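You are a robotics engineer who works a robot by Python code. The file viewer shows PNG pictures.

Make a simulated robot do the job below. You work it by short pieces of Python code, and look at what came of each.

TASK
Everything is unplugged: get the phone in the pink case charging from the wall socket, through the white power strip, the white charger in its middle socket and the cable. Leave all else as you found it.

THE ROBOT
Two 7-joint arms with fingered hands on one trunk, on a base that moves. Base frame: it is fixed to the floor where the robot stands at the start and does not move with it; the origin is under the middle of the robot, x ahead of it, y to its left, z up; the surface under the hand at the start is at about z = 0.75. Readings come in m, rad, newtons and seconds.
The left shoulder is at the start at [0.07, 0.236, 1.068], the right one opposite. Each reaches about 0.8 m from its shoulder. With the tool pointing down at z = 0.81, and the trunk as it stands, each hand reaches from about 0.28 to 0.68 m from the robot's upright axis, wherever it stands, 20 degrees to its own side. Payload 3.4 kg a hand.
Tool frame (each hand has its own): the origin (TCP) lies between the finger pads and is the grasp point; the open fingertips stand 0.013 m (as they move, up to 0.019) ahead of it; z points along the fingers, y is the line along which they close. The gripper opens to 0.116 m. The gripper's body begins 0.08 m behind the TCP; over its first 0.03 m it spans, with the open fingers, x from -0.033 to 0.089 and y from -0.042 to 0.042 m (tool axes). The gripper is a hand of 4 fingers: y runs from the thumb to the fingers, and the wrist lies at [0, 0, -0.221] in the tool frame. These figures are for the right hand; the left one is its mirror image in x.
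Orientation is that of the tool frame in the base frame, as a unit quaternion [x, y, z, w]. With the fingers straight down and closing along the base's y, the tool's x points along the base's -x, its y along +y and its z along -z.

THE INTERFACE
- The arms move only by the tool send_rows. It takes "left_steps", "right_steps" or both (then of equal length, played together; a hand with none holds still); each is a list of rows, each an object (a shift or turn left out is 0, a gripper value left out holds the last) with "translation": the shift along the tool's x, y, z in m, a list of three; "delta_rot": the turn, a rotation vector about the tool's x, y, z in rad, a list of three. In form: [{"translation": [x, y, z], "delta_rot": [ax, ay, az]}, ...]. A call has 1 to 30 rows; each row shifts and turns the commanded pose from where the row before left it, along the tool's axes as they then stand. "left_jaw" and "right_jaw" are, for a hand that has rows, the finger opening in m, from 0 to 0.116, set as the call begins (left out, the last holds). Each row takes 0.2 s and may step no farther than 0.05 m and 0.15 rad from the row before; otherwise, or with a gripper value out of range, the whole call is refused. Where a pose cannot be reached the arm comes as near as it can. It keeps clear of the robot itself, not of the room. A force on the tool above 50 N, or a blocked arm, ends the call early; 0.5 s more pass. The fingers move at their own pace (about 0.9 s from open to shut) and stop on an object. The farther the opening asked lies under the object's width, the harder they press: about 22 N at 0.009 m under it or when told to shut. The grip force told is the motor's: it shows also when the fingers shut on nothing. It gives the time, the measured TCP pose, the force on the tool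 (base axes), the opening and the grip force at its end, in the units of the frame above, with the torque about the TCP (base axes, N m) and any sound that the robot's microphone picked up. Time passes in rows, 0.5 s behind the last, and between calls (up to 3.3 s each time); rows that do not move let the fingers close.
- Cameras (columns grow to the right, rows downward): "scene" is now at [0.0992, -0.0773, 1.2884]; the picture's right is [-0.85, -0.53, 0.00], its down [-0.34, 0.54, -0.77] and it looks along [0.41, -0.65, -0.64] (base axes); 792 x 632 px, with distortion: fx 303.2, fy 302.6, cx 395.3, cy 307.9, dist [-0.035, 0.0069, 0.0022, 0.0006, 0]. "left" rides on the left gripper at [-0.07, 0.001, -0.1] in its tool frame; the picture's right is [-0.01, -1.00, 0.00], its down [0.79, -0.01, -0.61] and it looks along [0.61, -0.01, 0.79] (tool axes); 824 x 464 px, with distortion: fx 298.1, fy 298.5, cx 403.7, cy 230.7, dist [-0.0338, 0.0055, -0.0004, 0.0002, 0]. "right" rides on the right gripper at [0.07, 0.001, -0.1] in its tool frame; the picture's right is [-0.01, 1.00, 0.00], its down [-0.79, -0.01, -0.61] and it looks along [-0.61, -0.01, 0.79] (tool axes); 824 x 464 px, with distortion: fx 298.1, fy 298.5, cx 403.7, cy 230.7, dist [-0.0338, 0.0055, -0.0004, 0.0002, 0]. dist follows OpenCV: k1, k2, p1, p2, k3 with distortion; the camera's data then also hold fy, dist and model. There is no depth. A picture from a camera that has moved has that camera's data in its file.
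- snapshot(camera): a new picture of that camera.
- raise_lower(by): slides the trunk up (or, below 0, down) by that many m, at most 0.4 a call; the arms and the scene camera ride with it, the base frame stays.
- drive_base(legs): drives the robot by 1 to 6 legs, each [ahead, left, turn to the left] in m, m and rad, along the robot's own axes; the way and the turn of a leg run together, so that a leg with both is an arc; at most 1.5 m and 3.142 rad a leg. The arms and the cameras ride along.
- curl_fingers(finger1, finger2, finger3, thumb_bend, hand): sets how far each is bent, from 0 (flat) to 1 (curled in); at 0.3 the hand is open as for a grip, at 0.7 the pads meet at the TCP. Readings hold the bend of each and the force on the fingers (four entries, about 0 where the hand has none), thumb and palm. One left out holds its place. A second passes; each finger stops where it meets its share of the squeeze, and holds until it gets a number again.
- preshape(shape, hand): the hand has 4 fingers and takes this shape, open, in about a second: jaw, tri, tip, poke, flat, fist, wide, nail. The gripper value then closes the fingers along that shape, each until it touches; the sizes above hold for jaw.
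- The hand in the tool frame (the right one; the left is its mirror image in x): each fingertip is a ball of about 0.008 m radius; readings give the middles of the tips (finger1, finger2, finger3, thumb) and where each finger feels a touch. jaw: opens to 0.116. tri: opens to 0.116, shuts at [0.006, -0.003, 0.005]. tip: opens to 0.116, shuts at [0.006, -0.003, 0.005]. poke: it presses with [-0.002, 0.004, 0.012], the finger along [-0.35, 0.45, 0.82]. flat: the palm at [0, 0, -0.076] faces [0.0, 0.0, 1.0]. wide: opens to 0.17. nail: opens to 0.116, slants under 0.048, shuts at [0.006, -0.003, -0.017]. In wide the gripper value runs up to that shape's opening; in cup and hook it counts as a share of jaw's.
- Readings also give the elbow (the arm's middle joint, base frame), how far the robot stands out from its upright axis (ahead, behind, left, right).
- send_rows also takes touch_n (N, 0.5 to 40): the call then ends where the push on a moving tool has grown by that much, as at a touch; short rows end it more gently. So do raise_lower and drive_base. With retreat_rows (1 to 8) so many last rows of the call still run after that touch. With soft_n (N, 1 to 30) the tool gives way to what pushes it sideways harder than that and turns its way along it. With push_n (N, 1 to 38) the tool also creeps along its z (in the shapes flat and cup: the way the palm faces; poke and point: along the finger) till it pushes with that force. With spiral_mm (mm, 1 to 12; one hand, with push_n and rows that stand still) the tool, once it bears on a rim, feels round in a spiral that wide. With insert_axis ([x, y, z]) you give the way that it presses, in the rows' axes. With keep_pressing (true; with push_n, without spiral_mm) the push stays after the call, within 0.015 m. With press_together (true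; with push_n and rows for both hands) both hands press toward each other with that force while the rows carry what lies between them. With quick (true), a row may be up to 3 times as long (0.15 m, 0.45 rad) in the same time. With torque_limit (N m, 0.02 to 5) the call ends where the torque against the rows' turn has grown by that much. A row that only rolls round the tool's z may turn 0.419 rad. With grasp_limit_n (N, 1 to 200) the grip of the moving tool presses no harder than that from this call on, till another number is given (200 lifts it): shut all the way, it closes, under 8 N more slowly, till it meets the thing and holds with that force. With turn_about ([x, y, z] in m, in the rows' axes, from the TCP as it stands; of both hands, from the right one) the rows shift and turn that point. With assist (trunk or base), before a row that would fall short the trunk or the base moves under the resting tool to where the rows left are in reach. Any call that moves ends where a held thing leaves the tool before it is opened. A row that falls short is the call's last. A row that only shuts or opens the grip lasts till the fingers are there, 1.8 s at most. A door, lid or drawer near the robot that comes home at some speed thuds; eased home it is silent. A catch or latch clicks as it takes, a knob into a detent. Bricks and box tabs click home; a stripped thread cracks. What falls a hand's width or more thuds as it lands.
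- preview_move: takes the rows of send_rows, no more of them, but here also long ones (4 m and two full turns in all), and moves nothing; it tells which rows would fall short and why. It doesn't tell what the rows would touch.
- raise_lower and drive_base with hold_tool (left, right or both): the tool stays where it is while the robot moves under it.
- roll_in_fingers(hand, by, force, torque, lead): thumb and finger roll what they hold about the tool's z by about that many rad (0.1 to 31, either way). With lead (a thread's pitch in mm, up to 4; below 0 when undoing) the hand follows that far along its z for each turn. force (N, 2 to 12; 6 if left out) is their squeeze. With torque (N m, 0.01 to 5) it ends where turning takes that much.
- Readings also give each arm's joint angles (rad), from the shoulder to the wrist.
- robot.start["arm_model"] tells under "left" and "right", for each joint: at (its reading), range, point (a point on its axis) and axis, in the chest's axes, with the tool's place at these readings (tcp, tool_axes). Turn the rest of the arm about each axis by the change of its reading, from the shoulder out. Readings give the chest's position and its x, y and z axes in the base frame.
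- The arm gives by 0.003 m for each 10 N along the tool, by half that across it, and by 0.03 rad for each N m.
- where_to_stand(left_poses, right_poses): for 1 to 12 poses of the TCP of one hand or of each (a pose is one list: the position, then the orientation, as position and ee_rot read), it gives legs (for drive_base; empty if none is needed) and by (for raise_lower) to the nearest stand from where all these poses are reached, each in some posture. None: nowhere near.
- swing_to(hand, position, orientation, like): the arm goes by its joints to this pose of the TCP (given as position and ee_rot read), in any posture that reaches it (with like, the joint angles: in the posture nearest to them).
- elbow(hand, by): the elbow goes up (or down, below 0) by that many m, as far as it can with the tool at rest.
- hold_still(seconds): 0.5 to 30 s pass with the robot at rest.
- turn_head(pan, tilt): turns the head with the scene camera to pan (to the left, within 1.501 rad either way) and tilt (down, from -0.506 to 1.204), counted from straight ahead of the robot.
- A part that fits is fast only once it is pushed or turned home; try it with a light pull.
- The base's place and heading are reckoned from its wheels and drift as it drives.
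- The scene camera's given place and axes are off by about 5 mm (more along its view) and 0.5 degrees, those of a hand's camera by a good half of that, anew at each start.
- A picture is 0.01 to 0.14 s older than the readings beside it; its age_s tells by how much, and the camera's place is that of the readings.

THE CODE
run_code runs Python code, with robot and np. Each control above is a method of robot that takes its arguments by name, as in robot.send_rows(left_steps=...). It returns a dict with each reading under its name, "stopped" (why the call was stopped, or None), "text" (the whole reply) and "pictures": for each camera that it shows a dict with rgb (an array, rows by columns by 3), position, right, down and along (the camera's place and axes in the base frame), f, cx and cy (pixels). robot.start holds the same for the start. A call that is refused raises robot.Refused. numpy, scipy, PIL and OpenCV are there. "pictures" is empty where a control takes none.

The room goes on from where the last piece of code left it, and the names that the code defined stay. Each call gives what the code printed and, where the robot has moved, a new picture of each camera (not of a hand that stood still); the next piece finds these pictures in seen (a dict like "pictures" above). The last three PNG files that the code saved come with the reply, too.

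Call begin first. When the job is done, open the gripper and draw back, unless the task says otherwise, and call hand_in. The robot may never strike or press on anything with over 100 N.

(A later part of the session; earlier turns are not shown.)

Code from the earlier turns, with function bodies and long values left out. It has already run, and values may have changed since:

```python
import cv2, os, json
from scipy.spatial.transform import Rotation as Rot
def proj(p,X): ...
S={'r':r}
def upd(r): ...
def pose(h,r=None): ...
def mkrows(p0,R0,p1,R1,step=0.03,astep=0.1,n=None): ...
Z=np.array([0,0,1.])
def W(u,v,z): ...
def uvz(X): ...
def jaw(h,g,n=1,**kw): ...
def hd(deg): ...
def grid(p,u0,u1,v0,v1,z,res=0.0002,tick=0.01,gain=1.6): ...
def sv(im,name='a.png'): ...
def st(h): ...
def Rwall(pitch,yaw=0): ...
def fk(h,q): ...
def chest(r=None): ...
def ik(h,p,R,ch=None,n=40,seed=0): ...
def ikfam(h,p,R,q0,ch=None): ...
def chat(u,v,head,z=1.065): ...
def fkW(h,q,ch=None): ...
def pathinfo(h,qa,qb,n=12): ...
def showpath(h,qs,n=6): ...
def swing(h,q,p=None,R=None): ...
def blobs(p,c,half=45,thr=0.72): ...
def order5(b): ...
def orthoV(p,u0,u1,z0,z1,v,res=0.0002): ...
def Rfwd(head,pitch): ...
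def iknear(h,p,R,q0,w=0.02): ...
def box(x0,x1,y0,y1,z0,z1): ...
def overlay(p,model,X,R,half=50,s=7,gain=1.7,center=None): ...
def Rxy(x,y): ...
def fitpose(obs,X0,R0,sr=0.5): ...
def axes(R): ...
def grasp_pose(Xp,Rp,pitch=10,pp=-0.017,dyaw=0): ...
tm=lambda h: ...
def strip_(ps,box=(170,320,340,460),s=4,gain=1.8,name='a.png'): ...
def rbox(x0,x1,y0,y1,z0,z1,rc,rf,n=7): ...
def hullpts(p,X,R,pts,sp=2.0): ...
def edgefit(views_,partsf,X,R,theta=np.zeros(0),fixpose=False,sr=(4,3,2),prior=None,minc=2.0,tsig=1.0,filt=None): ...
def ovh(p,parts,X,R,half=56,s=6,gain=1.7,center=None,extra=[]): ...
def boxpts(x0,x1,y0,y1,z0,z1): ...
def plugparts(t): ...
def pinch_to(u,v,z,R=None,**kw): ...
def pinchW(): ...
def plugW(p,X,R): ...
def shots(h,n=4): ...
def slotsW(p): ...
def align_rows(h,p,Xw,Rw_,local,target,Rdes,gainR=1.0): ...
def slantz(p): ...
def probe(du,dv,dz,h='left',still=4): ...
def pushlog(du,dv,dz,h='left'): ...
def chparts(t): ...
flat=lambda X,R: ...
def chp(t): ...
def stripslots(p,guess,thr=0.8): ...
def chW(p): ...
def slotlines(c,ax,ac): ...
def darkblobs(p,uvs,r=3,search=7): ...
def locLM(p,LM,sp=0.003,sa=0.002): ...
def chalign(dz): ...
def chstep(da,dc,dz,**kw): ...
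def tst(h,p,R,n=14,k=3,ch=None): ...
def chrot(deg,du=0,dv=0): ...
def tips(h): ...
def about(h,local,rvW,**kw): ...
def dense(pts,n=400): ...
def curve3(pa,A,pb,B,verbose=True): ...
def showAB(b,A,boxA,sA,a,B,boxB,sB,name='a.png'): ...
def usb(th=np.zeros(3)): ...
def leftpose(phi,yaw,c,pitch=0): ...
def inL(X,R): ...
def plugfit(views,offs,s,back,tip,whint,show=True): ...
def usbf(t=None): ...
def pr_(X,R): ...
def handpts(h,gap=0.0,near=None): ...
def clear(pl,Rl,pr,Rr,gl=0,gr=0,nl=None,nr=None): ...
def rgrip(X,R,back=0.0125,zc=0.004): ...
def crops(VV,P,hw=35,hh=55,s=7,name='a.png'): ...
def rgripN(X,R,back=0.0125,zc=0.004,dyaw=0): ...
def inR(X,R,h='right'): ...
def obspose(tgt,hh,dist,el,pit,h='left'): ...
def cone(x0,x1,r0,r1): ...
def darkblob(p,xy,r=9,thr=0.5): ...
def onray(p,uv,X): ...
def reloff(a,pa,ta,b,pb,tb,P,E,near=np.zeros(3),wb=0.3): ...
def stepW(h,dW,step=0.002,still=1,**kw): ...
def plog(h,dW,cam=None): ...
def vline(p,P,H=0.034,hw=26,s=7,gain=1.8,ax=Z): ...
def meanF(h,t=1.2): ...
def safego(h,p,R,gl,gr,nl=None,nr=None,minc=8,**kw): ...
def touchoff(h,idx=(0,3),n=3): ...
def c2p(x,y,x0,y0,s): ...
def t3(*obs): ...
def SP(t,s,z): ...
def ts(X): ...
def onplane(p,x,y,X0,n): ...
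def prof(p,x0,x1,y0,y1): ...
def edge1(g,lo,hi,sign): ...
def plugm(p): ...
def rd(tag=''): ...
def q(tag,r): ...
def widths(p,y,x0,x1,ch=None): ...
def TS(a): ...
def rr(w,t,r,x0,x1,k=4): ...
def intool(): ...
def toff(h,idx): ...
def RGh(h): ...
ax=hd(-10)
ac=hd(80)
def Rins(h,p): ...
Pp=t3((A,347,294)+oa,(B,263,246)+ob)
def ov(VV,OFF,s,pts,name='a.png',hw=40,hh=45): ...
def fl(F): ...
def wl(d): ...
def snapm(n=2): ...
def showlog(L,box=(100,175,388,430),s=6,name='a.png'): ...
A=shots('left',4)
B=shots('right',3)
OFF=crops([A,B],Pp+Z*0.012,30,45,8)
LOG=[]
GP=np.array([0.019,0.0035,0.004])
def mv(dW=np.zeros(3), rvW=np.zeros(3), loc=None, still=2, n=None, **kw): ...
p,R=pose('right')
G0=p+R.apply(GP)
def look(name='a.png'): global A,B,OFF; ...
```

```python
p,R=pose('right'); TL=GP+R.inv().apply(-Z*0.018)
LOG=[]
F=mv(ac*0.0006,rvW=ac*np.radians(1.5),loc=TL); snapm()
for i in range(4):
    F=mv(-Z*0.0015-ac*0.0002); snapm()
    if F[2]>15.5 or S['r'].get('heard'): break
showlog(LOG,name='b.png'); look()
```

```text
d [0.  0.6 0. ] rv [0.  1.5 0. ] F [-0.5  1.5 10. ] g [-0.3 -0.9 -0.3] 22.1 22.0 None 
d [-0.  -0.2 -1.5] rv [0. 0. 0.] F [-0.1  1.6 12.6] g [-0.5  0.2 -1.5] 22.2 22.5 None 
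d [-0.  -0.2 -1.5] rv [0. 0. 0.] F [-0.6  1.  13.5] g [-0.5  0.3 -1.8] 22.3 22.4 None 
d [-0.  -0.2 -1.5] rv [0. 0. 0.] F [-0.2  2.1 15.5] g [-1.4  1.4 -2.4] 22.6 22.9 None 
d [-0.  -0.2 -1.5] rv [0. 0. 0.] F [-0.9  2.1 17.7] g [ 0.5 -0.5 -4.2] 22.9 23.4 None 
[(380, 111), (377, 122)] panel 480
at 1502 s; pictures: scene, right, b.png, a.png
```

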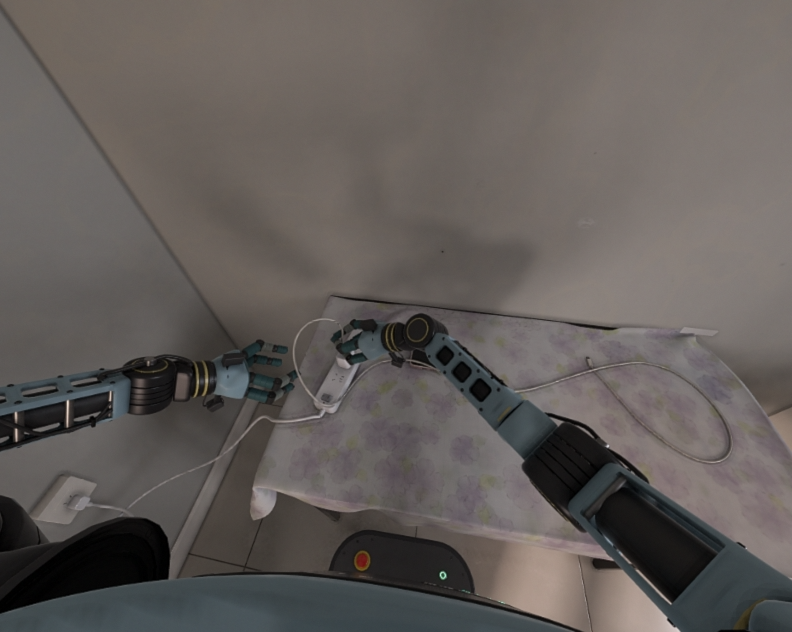

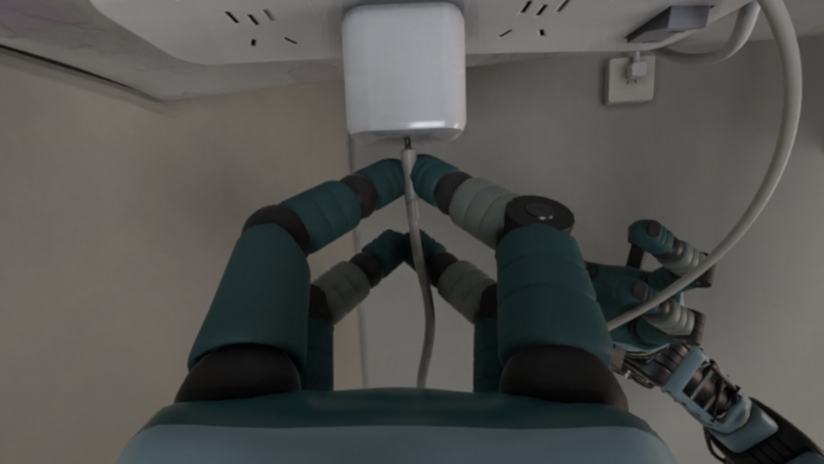

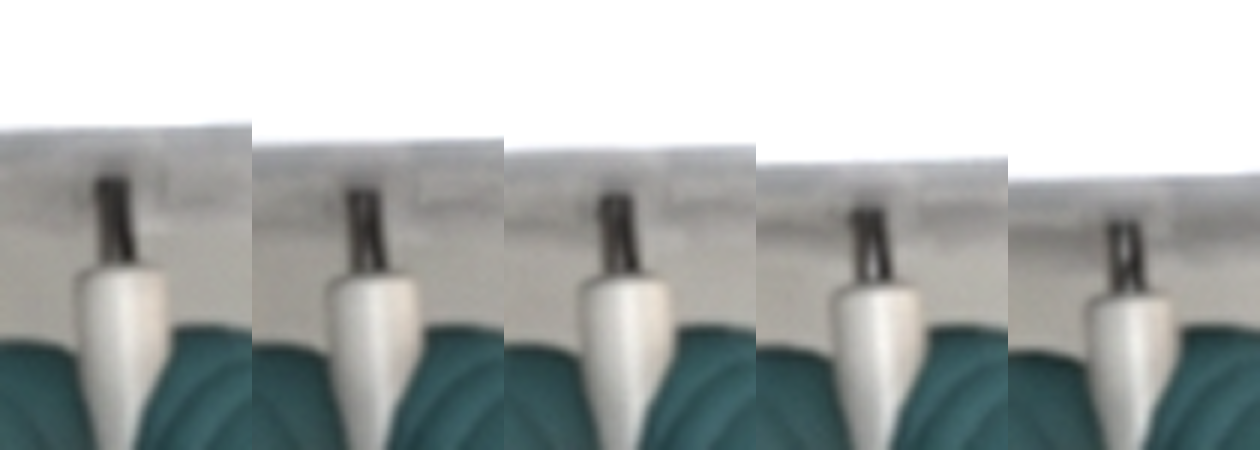

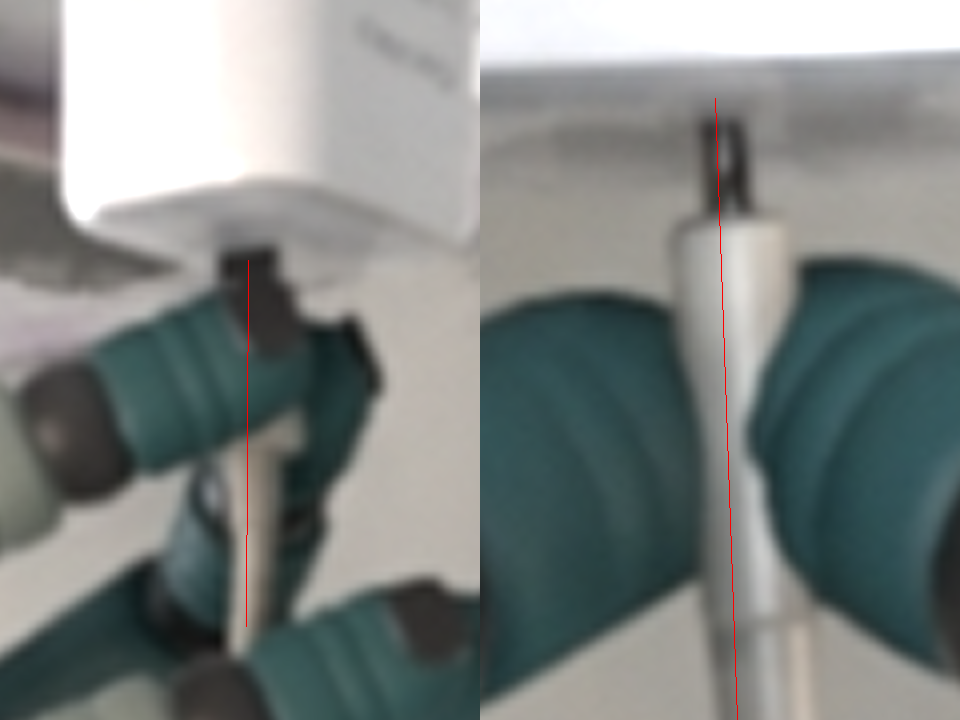

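```python
LOG=[]
for i in range(3):
    F=mv(-Z*0.002-ac*0.0001,n=1,still=0); snapm(1)
    if F[2]>26 or S['r'].get('heard') or F[2]<12: break
showlog(LOG,name='b.png'); look(); st('right')
```

```text
d [-0.  -0.1 -2. ] rv [0. 0. 0.] F [-1.1  4.7 13. ] g [-0.2 -0.1 -8.3] 23.8 22.2 None 
d [-0.  -0.1 -2. ] rv [0. 0. 0.] F [ 0.5  5.5 15.5] g [ 0.1  0.4 -8.5] 27.2 22.3 None 
d [-0.  -0.1 -2. ] rv [0. 0. 0.] F [-0.4  6.5 20. ] g [ 0.1  0.6 -7.6] 32.0 22.6 None 
[(380, 111), (378, 135)] panel 480
right uvz=[711.5 146.2 849.1] F=[ 0.8  6.4 20. ] T=[ 0.08  0.12 -0.08] gap=0.0 gf=21.9 ff=[32.0, 0.0, 0.0, 0.0, 22.6, 0.0] stop=None
     right_touch : [[0.0194, 0.0071, 0.0053], None, None, [0.0179, -0.0006, 0.004]]
     stops so far : 1, the hardest at 53 N
at 1504 s; pictures: scene, right, b.png, a.png
```

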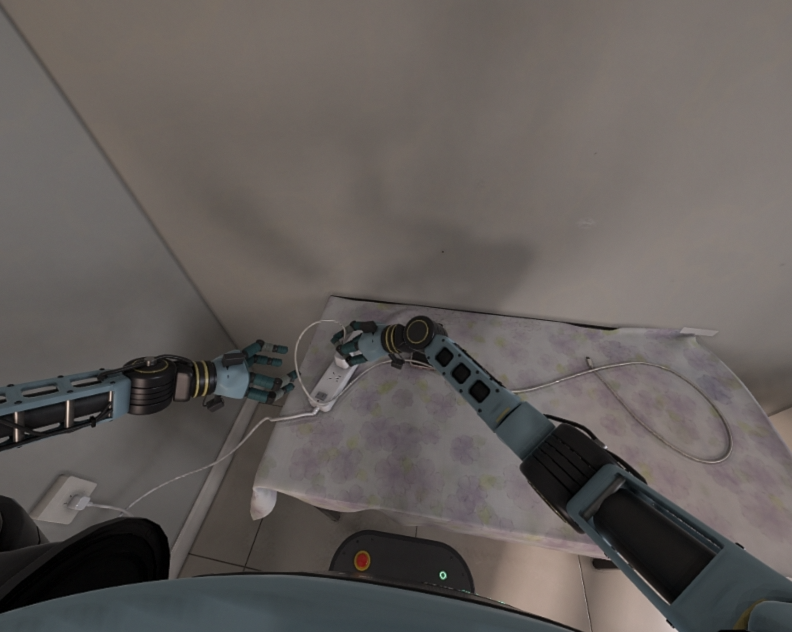

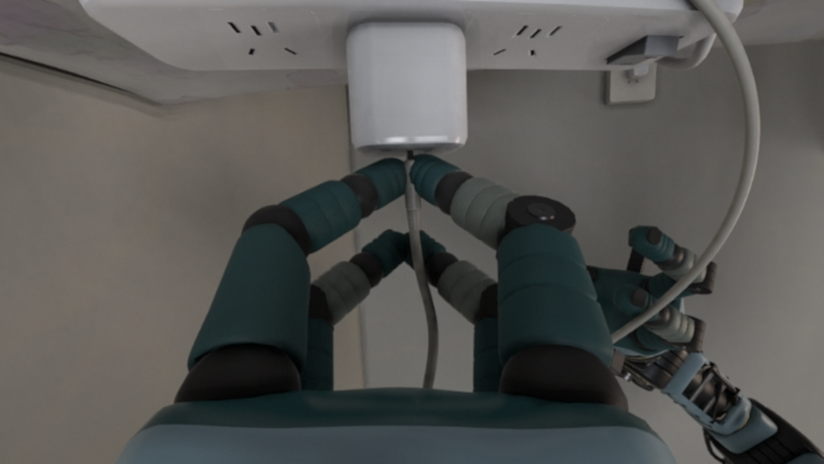

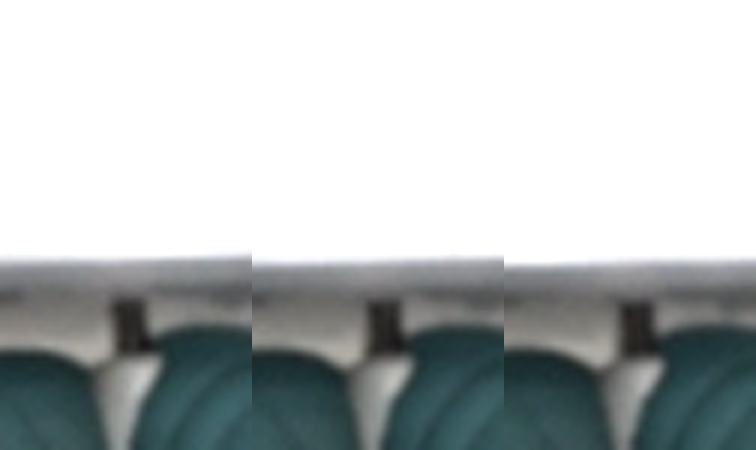

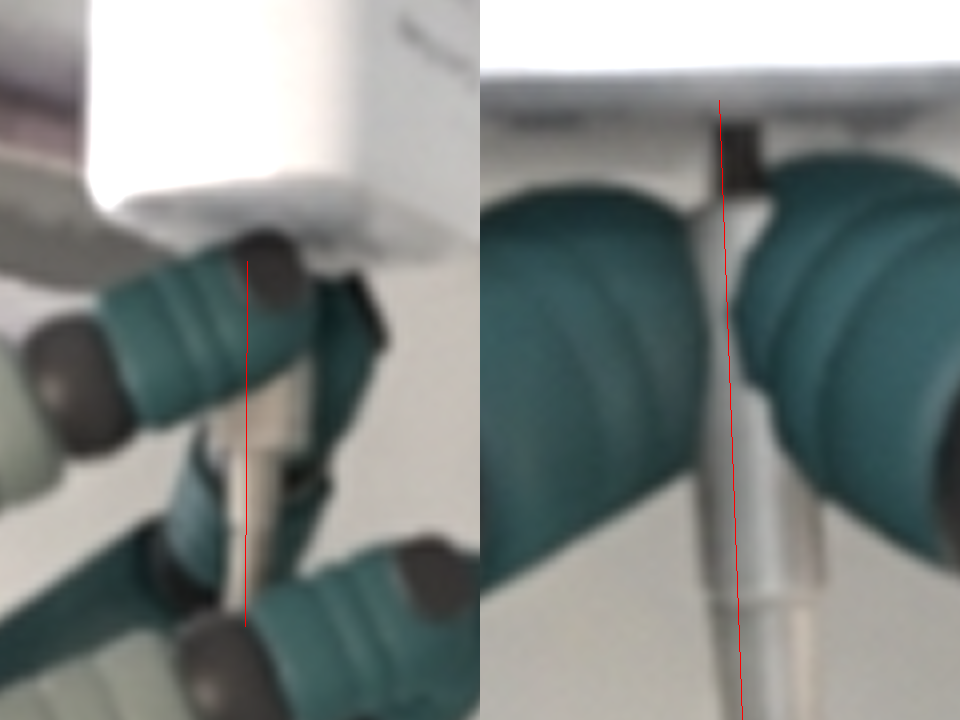

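```python
F=mv(Z*0.005+ac*0.001,n=2,still=1)
F=mv(Z*0.003+ac*0.001,n=2,still=2)
look(); st('right')
sv(np.clip(A['rgb']*1.3,0,255).astype(np.uint8),'b.png')
```

```text
d [0. 1. 5.] rv [0. 0. 0.] F [0.1 1.5 9.2] g [-0.1 -0.8 -7.2] 28.6 22.8 None 
d [0. 1. 3.] rv [0. 0. 0.] F [-0.6  1.4  3. ] g [-0.6 -0.2 -6.7] 23.7 21.9 None 
[(379, 111), (377, 132)] panel 480
right uvz=[710.7 145.8 849.9] F=[-0.4  1.4  3. ] T=[ 0.01  0.07 -0.02] gap=0.0 gf=22.3 ff=[23.7, 0.0, 0.0, 0.0, 21.9, 0.1] stop=None
     right_touch : [[0.0191, 0.0057, 0.0042], None, None, [0.0184, 0.0004, 0.0037]]
     stops so far : 1, the hardest at 53 N
at 1506 s; pictures: scene, a.png, b.png
```

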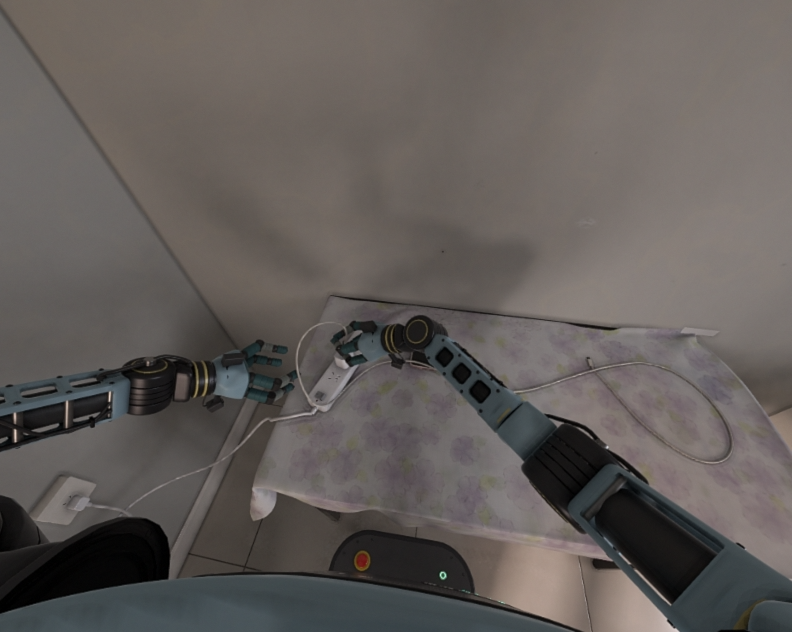

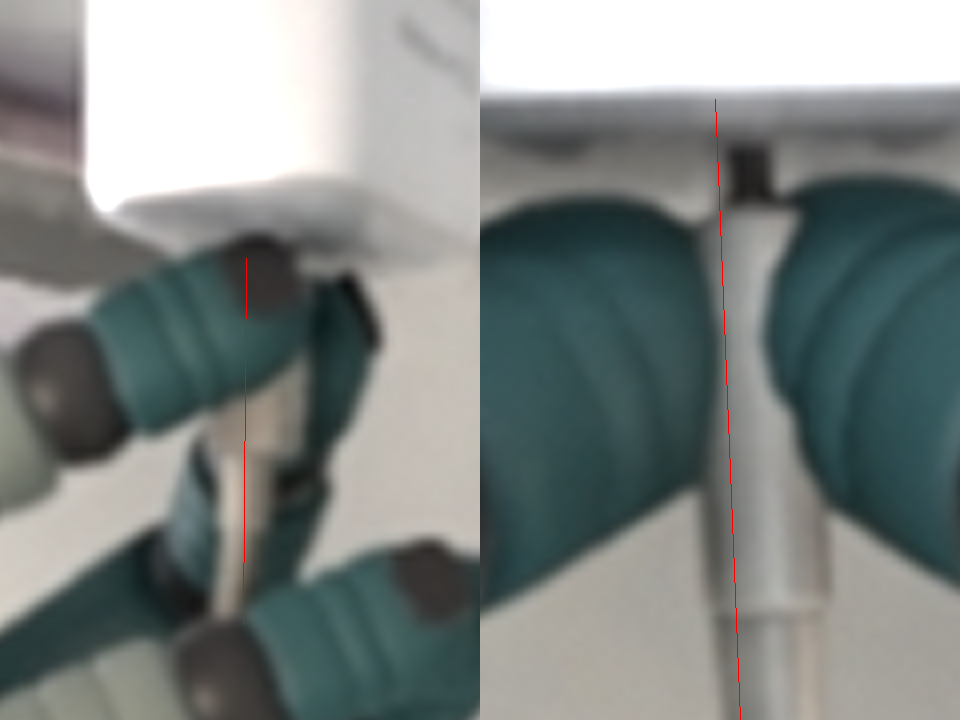

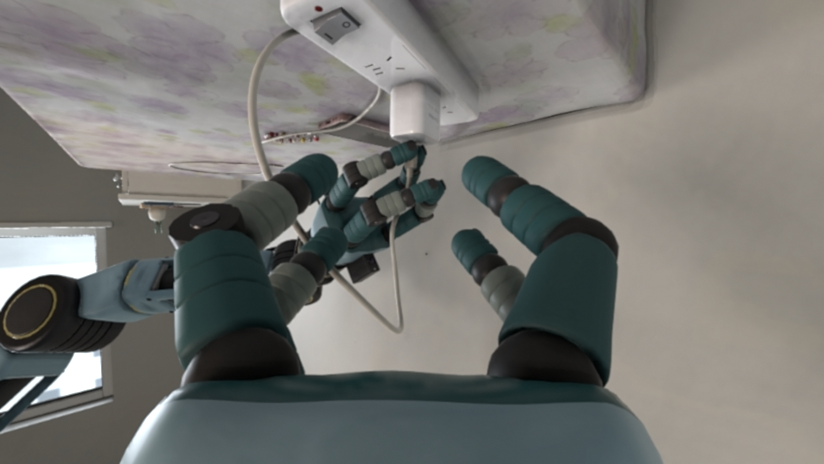

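```python
def led(pic,zt=0.7806):
    im=pic['rgb'].astype(np.float32); sc=im[...,0]-0.5*(im[...,1]+im[...,2])
    x,y=proj(pic,W(0.595,0.175,zt)); x=int(x);y=int(y); w=45
    y0=max(0,y-w);x0=max(0,x-w)
    sub=cv2.GaussianBlur(sc[y0:y+w,x0:x+w],(0,0),1.0); j,i=np.unravel_index(sub.argmax(),sub.shape)
    m=np.zeros_like(sub); m[max(0,j-4):j+5,max(0,i-4):i+5]=1; wt=np.clip(sub-0.5*sub.max(),0,None)*m
    yy,xx=np.mgrid[:sub.shape[0],:sub.shape[1]]; px=(xx*wt).sum()/wt.sum()+x0; py=(yy*wt).sum()/wt.sum()+y0
    return onplane(pic,px,py,np.array([0,0,zt]),Z),(px,py,sub.max())
L,inf=led(A); print(uvz(L),inf)
g=grid(A,0.57,0.83,0.07,0.24,0.7806,res=0.0003,tick=0.02); sv(g,'a.png')
g=grid(B,0.57,0.83,0.07,0.24,0.7806,res=0.0003,tick=0.02); sv(g,'b.png')
p,R=pose('right'); G=p+R.apply(GP)
for nm,(x,y) in dict(mouth=(270,146),front=(272,208),rear=(285,610)).items():
    X=onplane(B,*c2p(x,y,*OFF[1],8),G-ac*0.004,ac); print(nm,np.round((X-G)[2]*1000,1),np.round((X-G)@ax*1000,1))
```

```text
[0.5978 0.1807 0.7806] (np.float64(317.7620994240335), np.float64(8.423620602245311), np.float32(30.427637))
mouth -6.0 0.6
front -3.2 0.6
rear 15.3 0.7
at 1506 s; pictures: a.png, b.png
```

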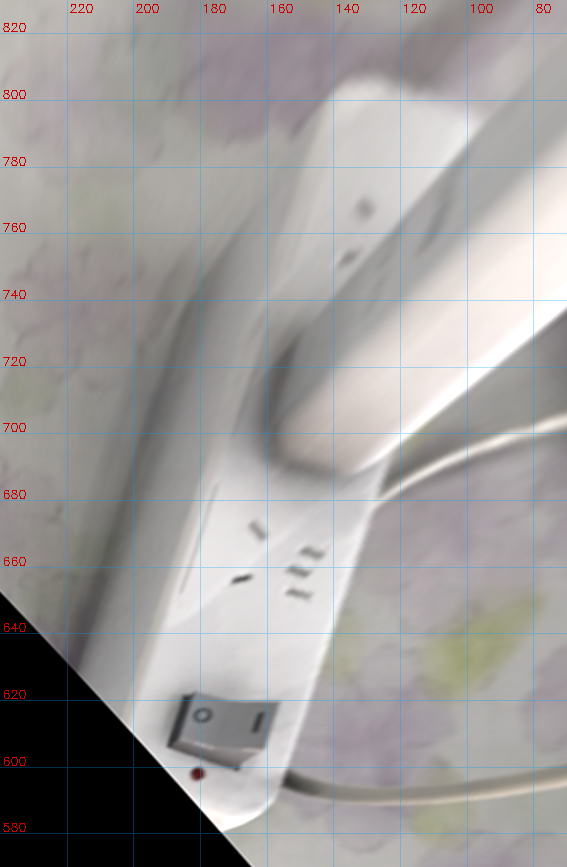

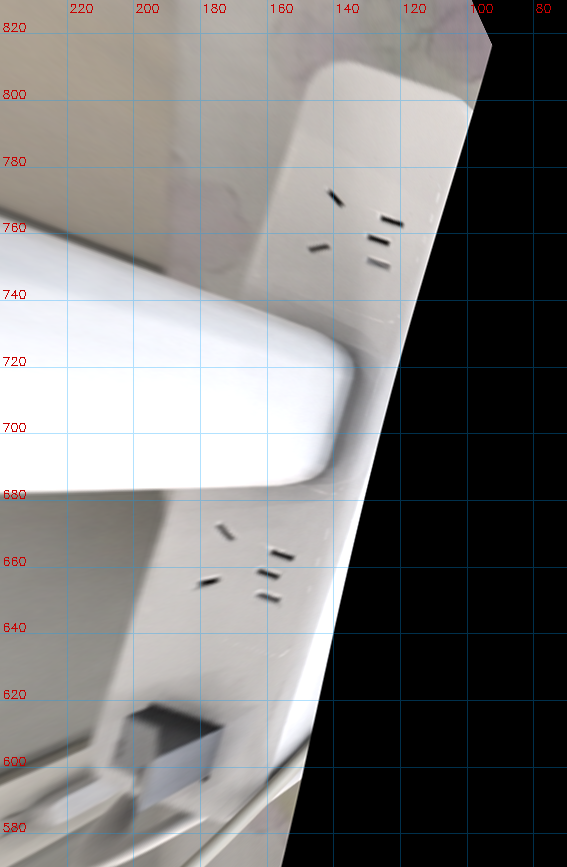

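```python
HS=-18.3; ax=hd(HS); ac=hd(HS+90)
def fl(F):
    c,s=np.cos(np.radians(HS)),np.sin(np.radians(HS)); return np.round([F[0]*c+F[1]*s,-F[0]*s+F[1]*c,F[2]],1)
p,R=pose('right'); G0=p+R.apply(GP)
F=mv(Z*0.001,rvW=Z*np.radians(-4))
F=mv(Z*0.0005+ac*0.0005,rvW=Z*np.radians(-4))
Pp=Pp+ac*0.002
look(); st('right'); print(S['r']['right_joints'] if 'right_joints' in S['r'] else [k for k in S['r'] if 'joint' in k])
```

```text
d [0. 0. 1.] rv [ 0.  0. -4.] F [-0.5 -0.   0. ] g [ 0.3  0.  -0.1] 22.6 22.0 None 
d [-0.   0.5  0.5] rv [ 0.  0. -4.] F [-0.5  0.3 -1.2] g [ 2.2  0.2 -0.3] 22.3 21.9 None 
[(384, 111), (379, 135)] panel 480
right uvz=[713.4 144.5 849.6] F=[-0.4  0.4 -1.2] T=[-0.02  0.01  0.04] gap=0.0 gf=22.1 ff=[22.3, 0.0, 0.0, 0.0, 21.9, 0.0] stop=None
     right_touch : [[0.0193, 0.0052, 0.0036], None, None, [0.0186, -0.0003, 0.0039]]
     stops so far : 1, the hardest at 53 N
['left_joint angles', 'right_joint angles', "right joints allow a turn about the tool's z of"]
at 1509 s; pictures: scene, right, a.png
```

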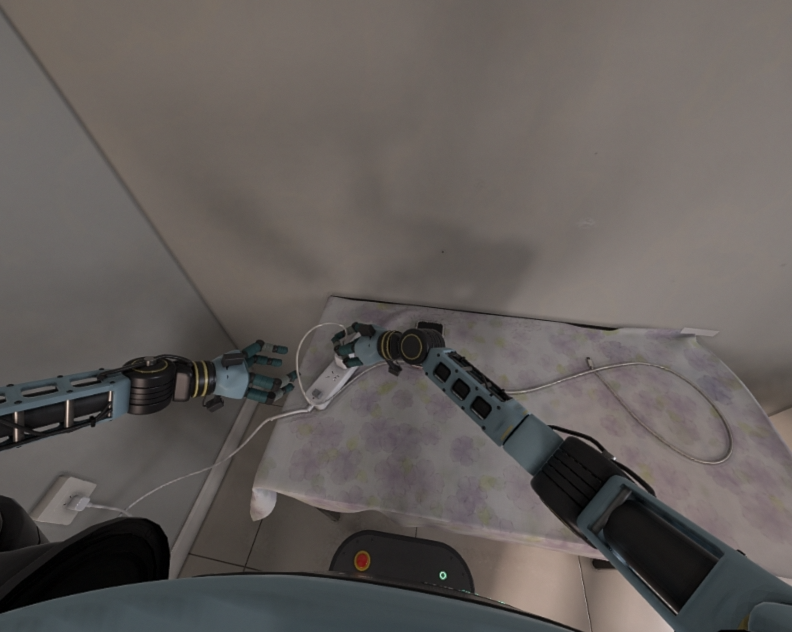

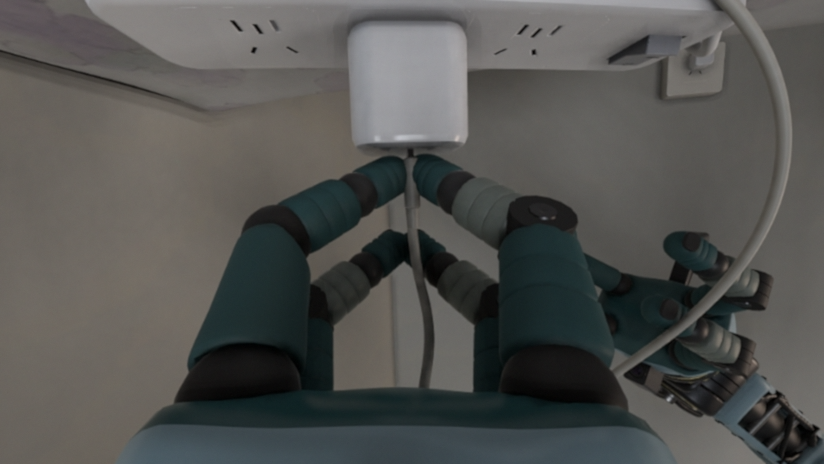

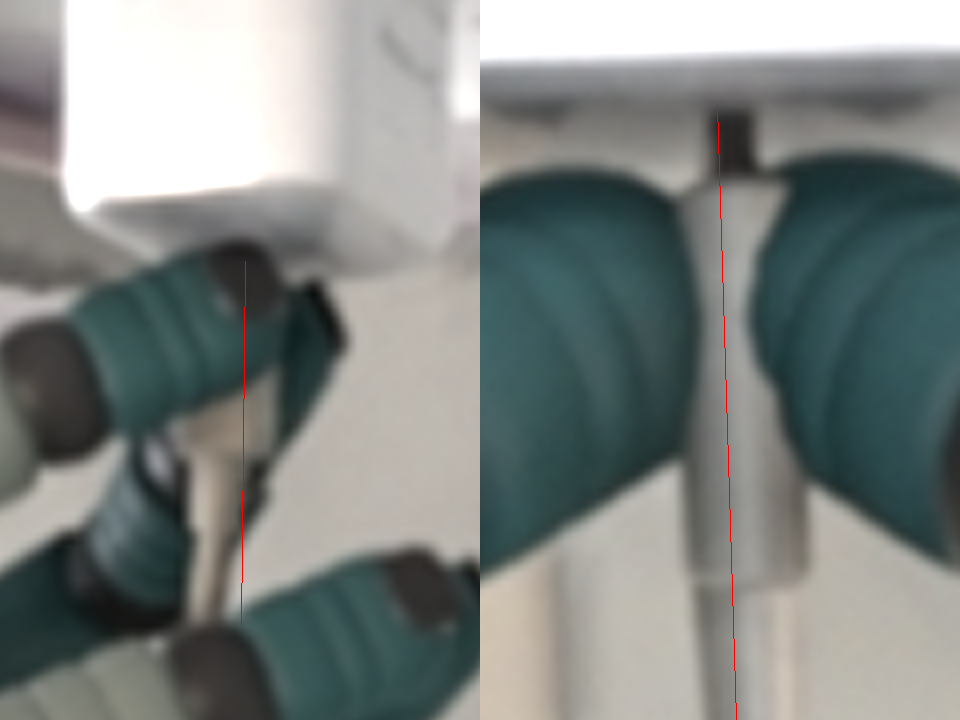

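```python
r=jaw('right',0.0,2,grasp_limit_n=3); st('right'); tips('right')
look()
L,inf=led(A); print(uvz(L),inf)
g=np.hstack([grid(P,0.57,0.83,0.07,0.24,0.7806,res=0.0003,tick=0.02) for P in (A,B)]); sv(g,'b.png')
```

```text
right uvz=[713.1 144.4 850. ] F=[-0.7 -0.  -0.5] T=[-0.02  0.03 -0.01] gap=0.0 gf=3.5 ff=[5.5, 0.1, 0.0, 0.0, 4.9, 0.1] stop=None
     right_touch : [[0.0188, 0.0057, 0.0044], None, None, [0.018, -0.0001, 0.005]]
     stops so far : 1, the hardest at 53 N
right jaw [0.69, 0.71, 0.71, 0.7] [[19.6, 9.0, 4.6], [-18.7, 6.7, 3.9], [-18.7, -5.7, 4.3], [17.8, -5.9, 4.9]] gf 3.5 [5.5, 0.1, 0.0, 0.0, 4.9, 0.1]
[(384, 111), (378, 134)] panel 480
[0.6015 0.1904 0.7806] (np.float64(338.08703378119117), np.float64(2.534953716528609), np.float32(33.920094))
at 1510 s; pictures: scene, a.png, b.png
```

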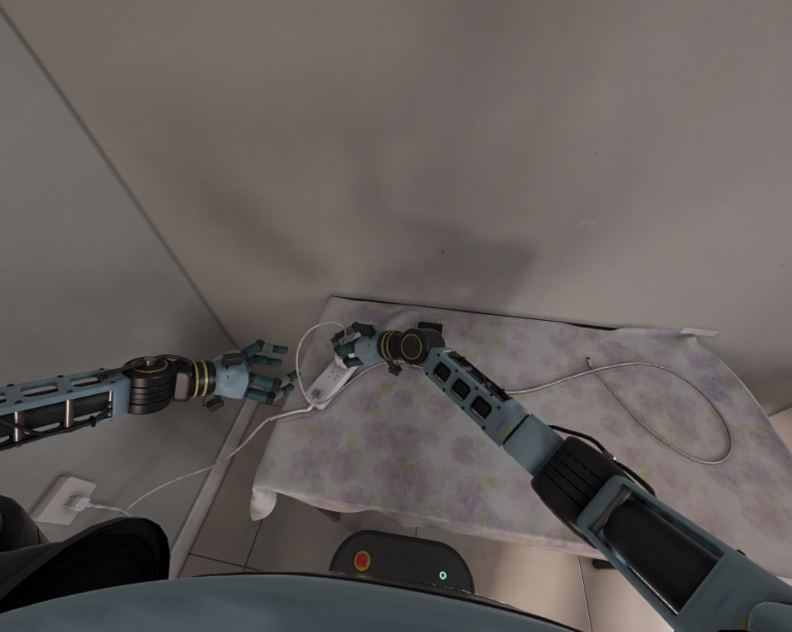

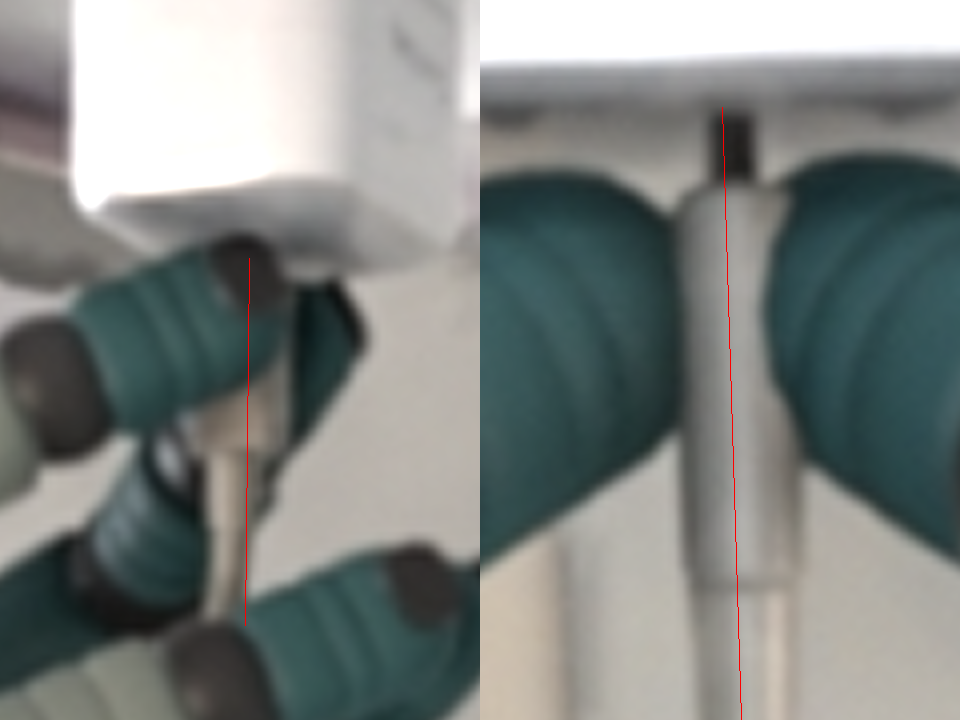

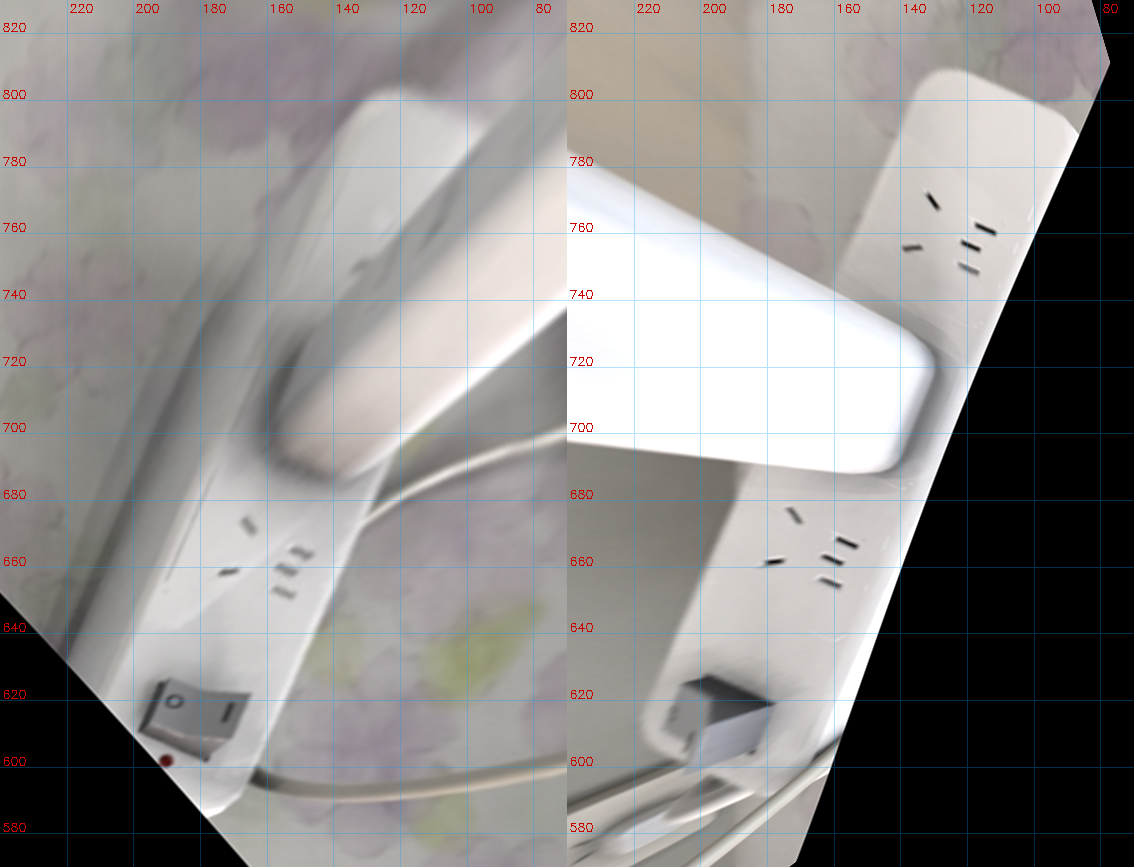

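```python
HS=-23.6; ax=hd(HS); ac=hd(HS+90)
r=jaw('right',0.016,3); tips('right')
p,R=pose('right'); G0=p+R.apply(GP)
F=mv(Z*0.008,n=3,still=0)
F=mv(Z*0.007,rvW=Z*np.radians(-5),n=3,still=1)
look(); st('right')
```

```text
right jaw [0.64, 0.65, 0.65, 0.64] [[19.3, 16.0, 4.9], [-19.1, 16.1, 4.4], [-19.4, -15.8, 4.9], [18.4, -16.8, 5.0]] gf 0.0 [0.0, 0.0, 0.1, 0.0, 0.1, 0.1]
d [0. 0. 8.] rv [0. 0. 0.] F [-0.5 -0.   0.9] g [-0.8 -0.8  8.3] 0.0 0.0 None 
d [0. 0. 7.] rv [ 0.  0. -5.] F [-0.8  0.1 -0.6] g [-1.6  1.  15.4] 0.0 0.1 None 
[(384, 111), (373, 94)] panel 480
right uvz=[712.6 145.5 865.1] F=[-0.7  0.4 -0.6] T=[-0.02 -0.01 -0.01] gap=0.0166 gf=0.1 ff=[0.0, 0.0, 0.0, 0.0, 0.1, 0.0] stop=None
     stops so far : 1, the hardest at 53 N
at 1514 s; pictures: scene, right, a.png
```

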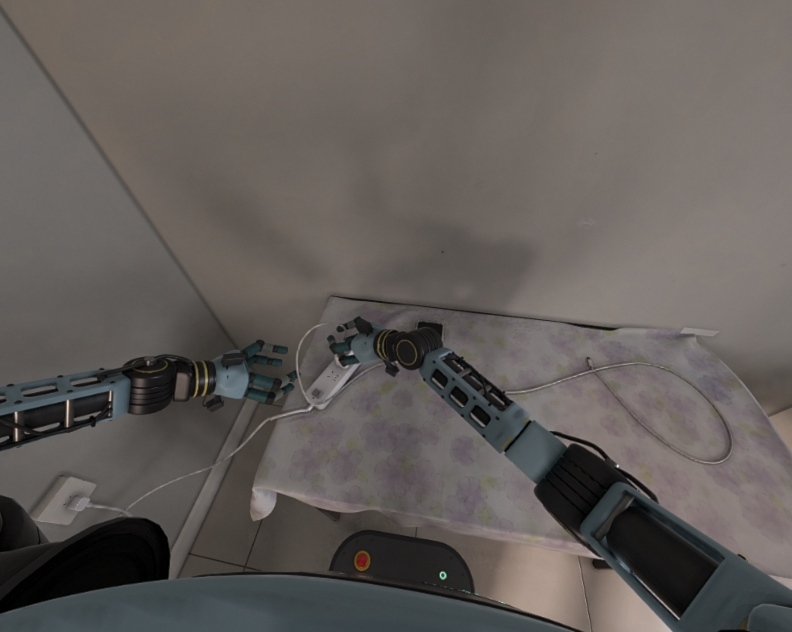

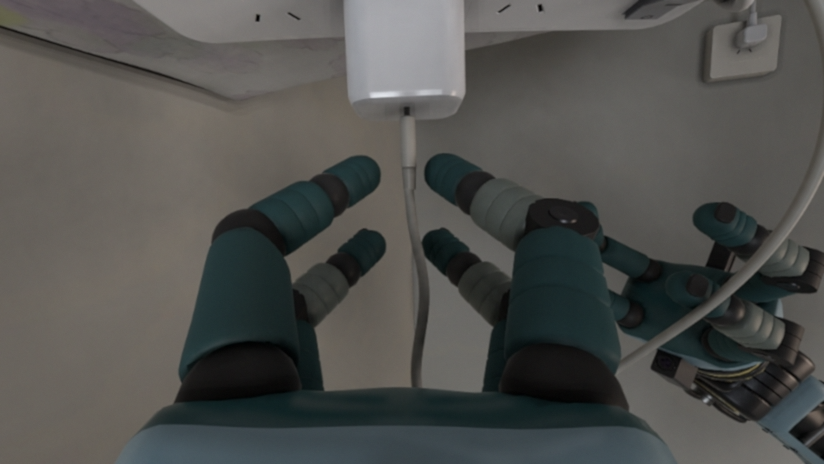

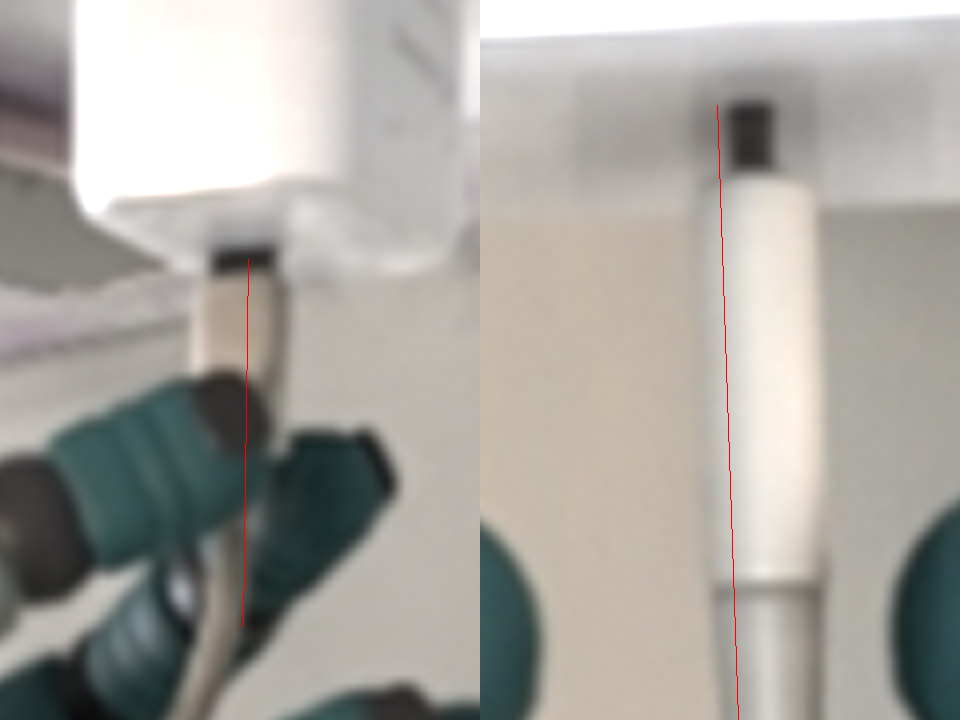

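```python
F=mv(Z*0.002-ax*0.0015-ac*0.003,n=2,still=0)
r=jaw('right',0.0,6,grasp_limit_n=2.5)
def tread(n=4):
    T=[];C=[]
    for i in range(n):
        r=jaw('right',0.0,1) if False else upd(robot.send_rows(right_steps=[{}]))
        t=r.get('right_touch')
        if t and t[0] is not None and t[3] is not None:
            T.append([t[0],t[3]]); ft=r['right_fingertips']; C.append([ft[0],ft[3]])
    if not T: print('no touch',r['right_finger forces']); return
    T=np.mean(T,0);C=np.mean(C,0); p,R=pose('right'); M=np.array([ax,ac,Z])
    print('n',len(T),'touch-tip (ax,ac,z)',np.round(R.apply(T-C)@M.T*1000,1).tolist(),'touch-GP',np.round(R.apply(T-GP)@M.T*1000,1).tolist(),r['right_finger forces'],fl(uvz(r['right_mean force'])) if 'right_mean force' in r else '')
tread(); look()
```

```text
d [-1.5 -3.   2. ] rv [0. 0. 0.] F [-0.3 -0.5 -0.6] g [-3.  -2.6 17.8] 0.0 0.0 None 
n 2 touch-tip (ax,ac,z) [[6.2, 1.8, -1.0], [-6.0, 1.0, -2.0]] touch-GP [[0.6, 2.5, -1.3], [5.4, 2.3, -2.3]] [3.5, 0.1, 0.1, 0.0, 3.2, 0.0] [-0.3 -0.7  1.2]
[(384, 111), (369, 92)] panel 480
at 1521 s; pictures: scene, right, a.png
```

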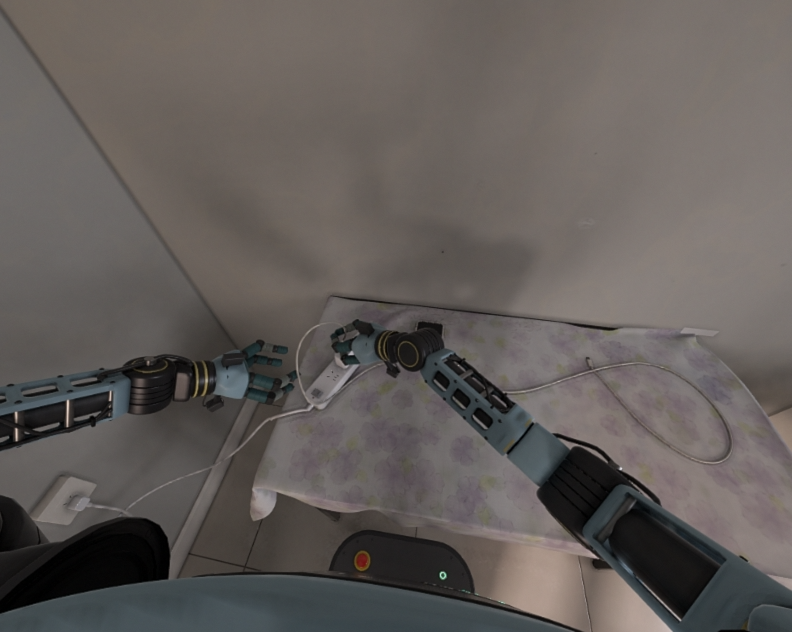

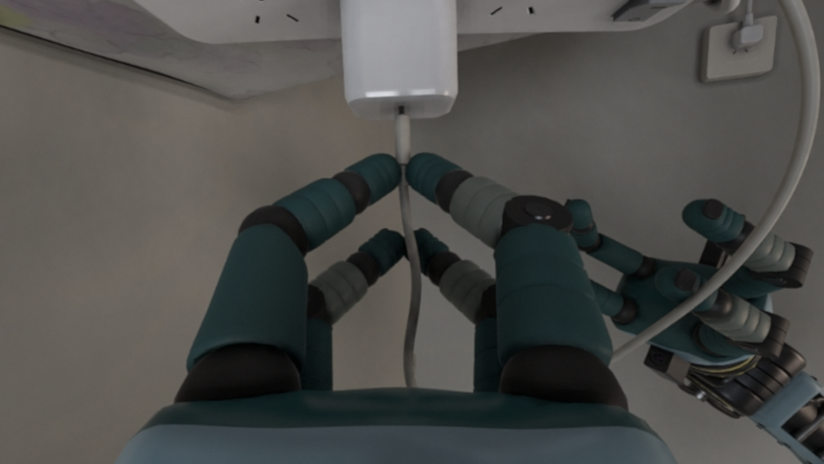

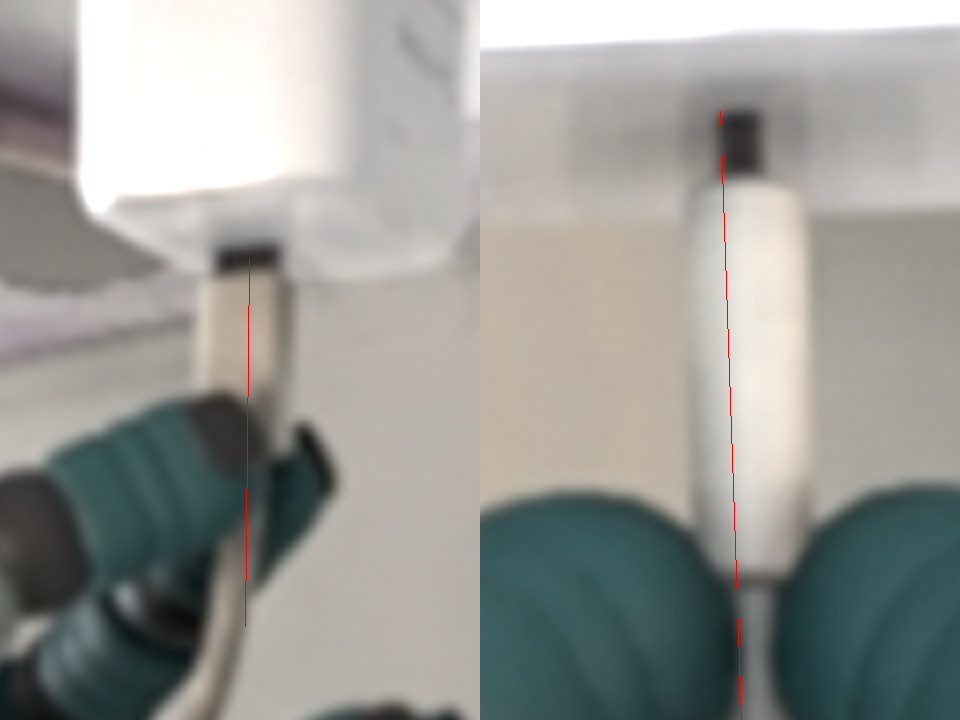

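```python
r=jaw('right',0.012,2)
F=mv(ac*0.0019,n=1,still=0)
r=jaw('right',0.0,6,grasp_limit_n=2.5)
tread(4); look()
```

```text
d [-0.   1.9  0. ] rv [0. 0. 0.] F [0.5 0.  0.5] g [-2.  -1.4 16.5] 0.1 0.1 None 
n 2 touch-tip (ax,ac,z) [[5.9, 0.7, -0.2], [-6.6, 1.0, -1.7]] touch-GP [[0.2, 1.3, -0.7], [5.7, 1.8, -1.3]] [2.9, 0.0, 0.0, 0.1, 2.5, 0.0] [-0.2 -0.2  0.3]
[(384, 111), (368, 89)] panel 480
at 1531 s; pictures: scene, a.png
```

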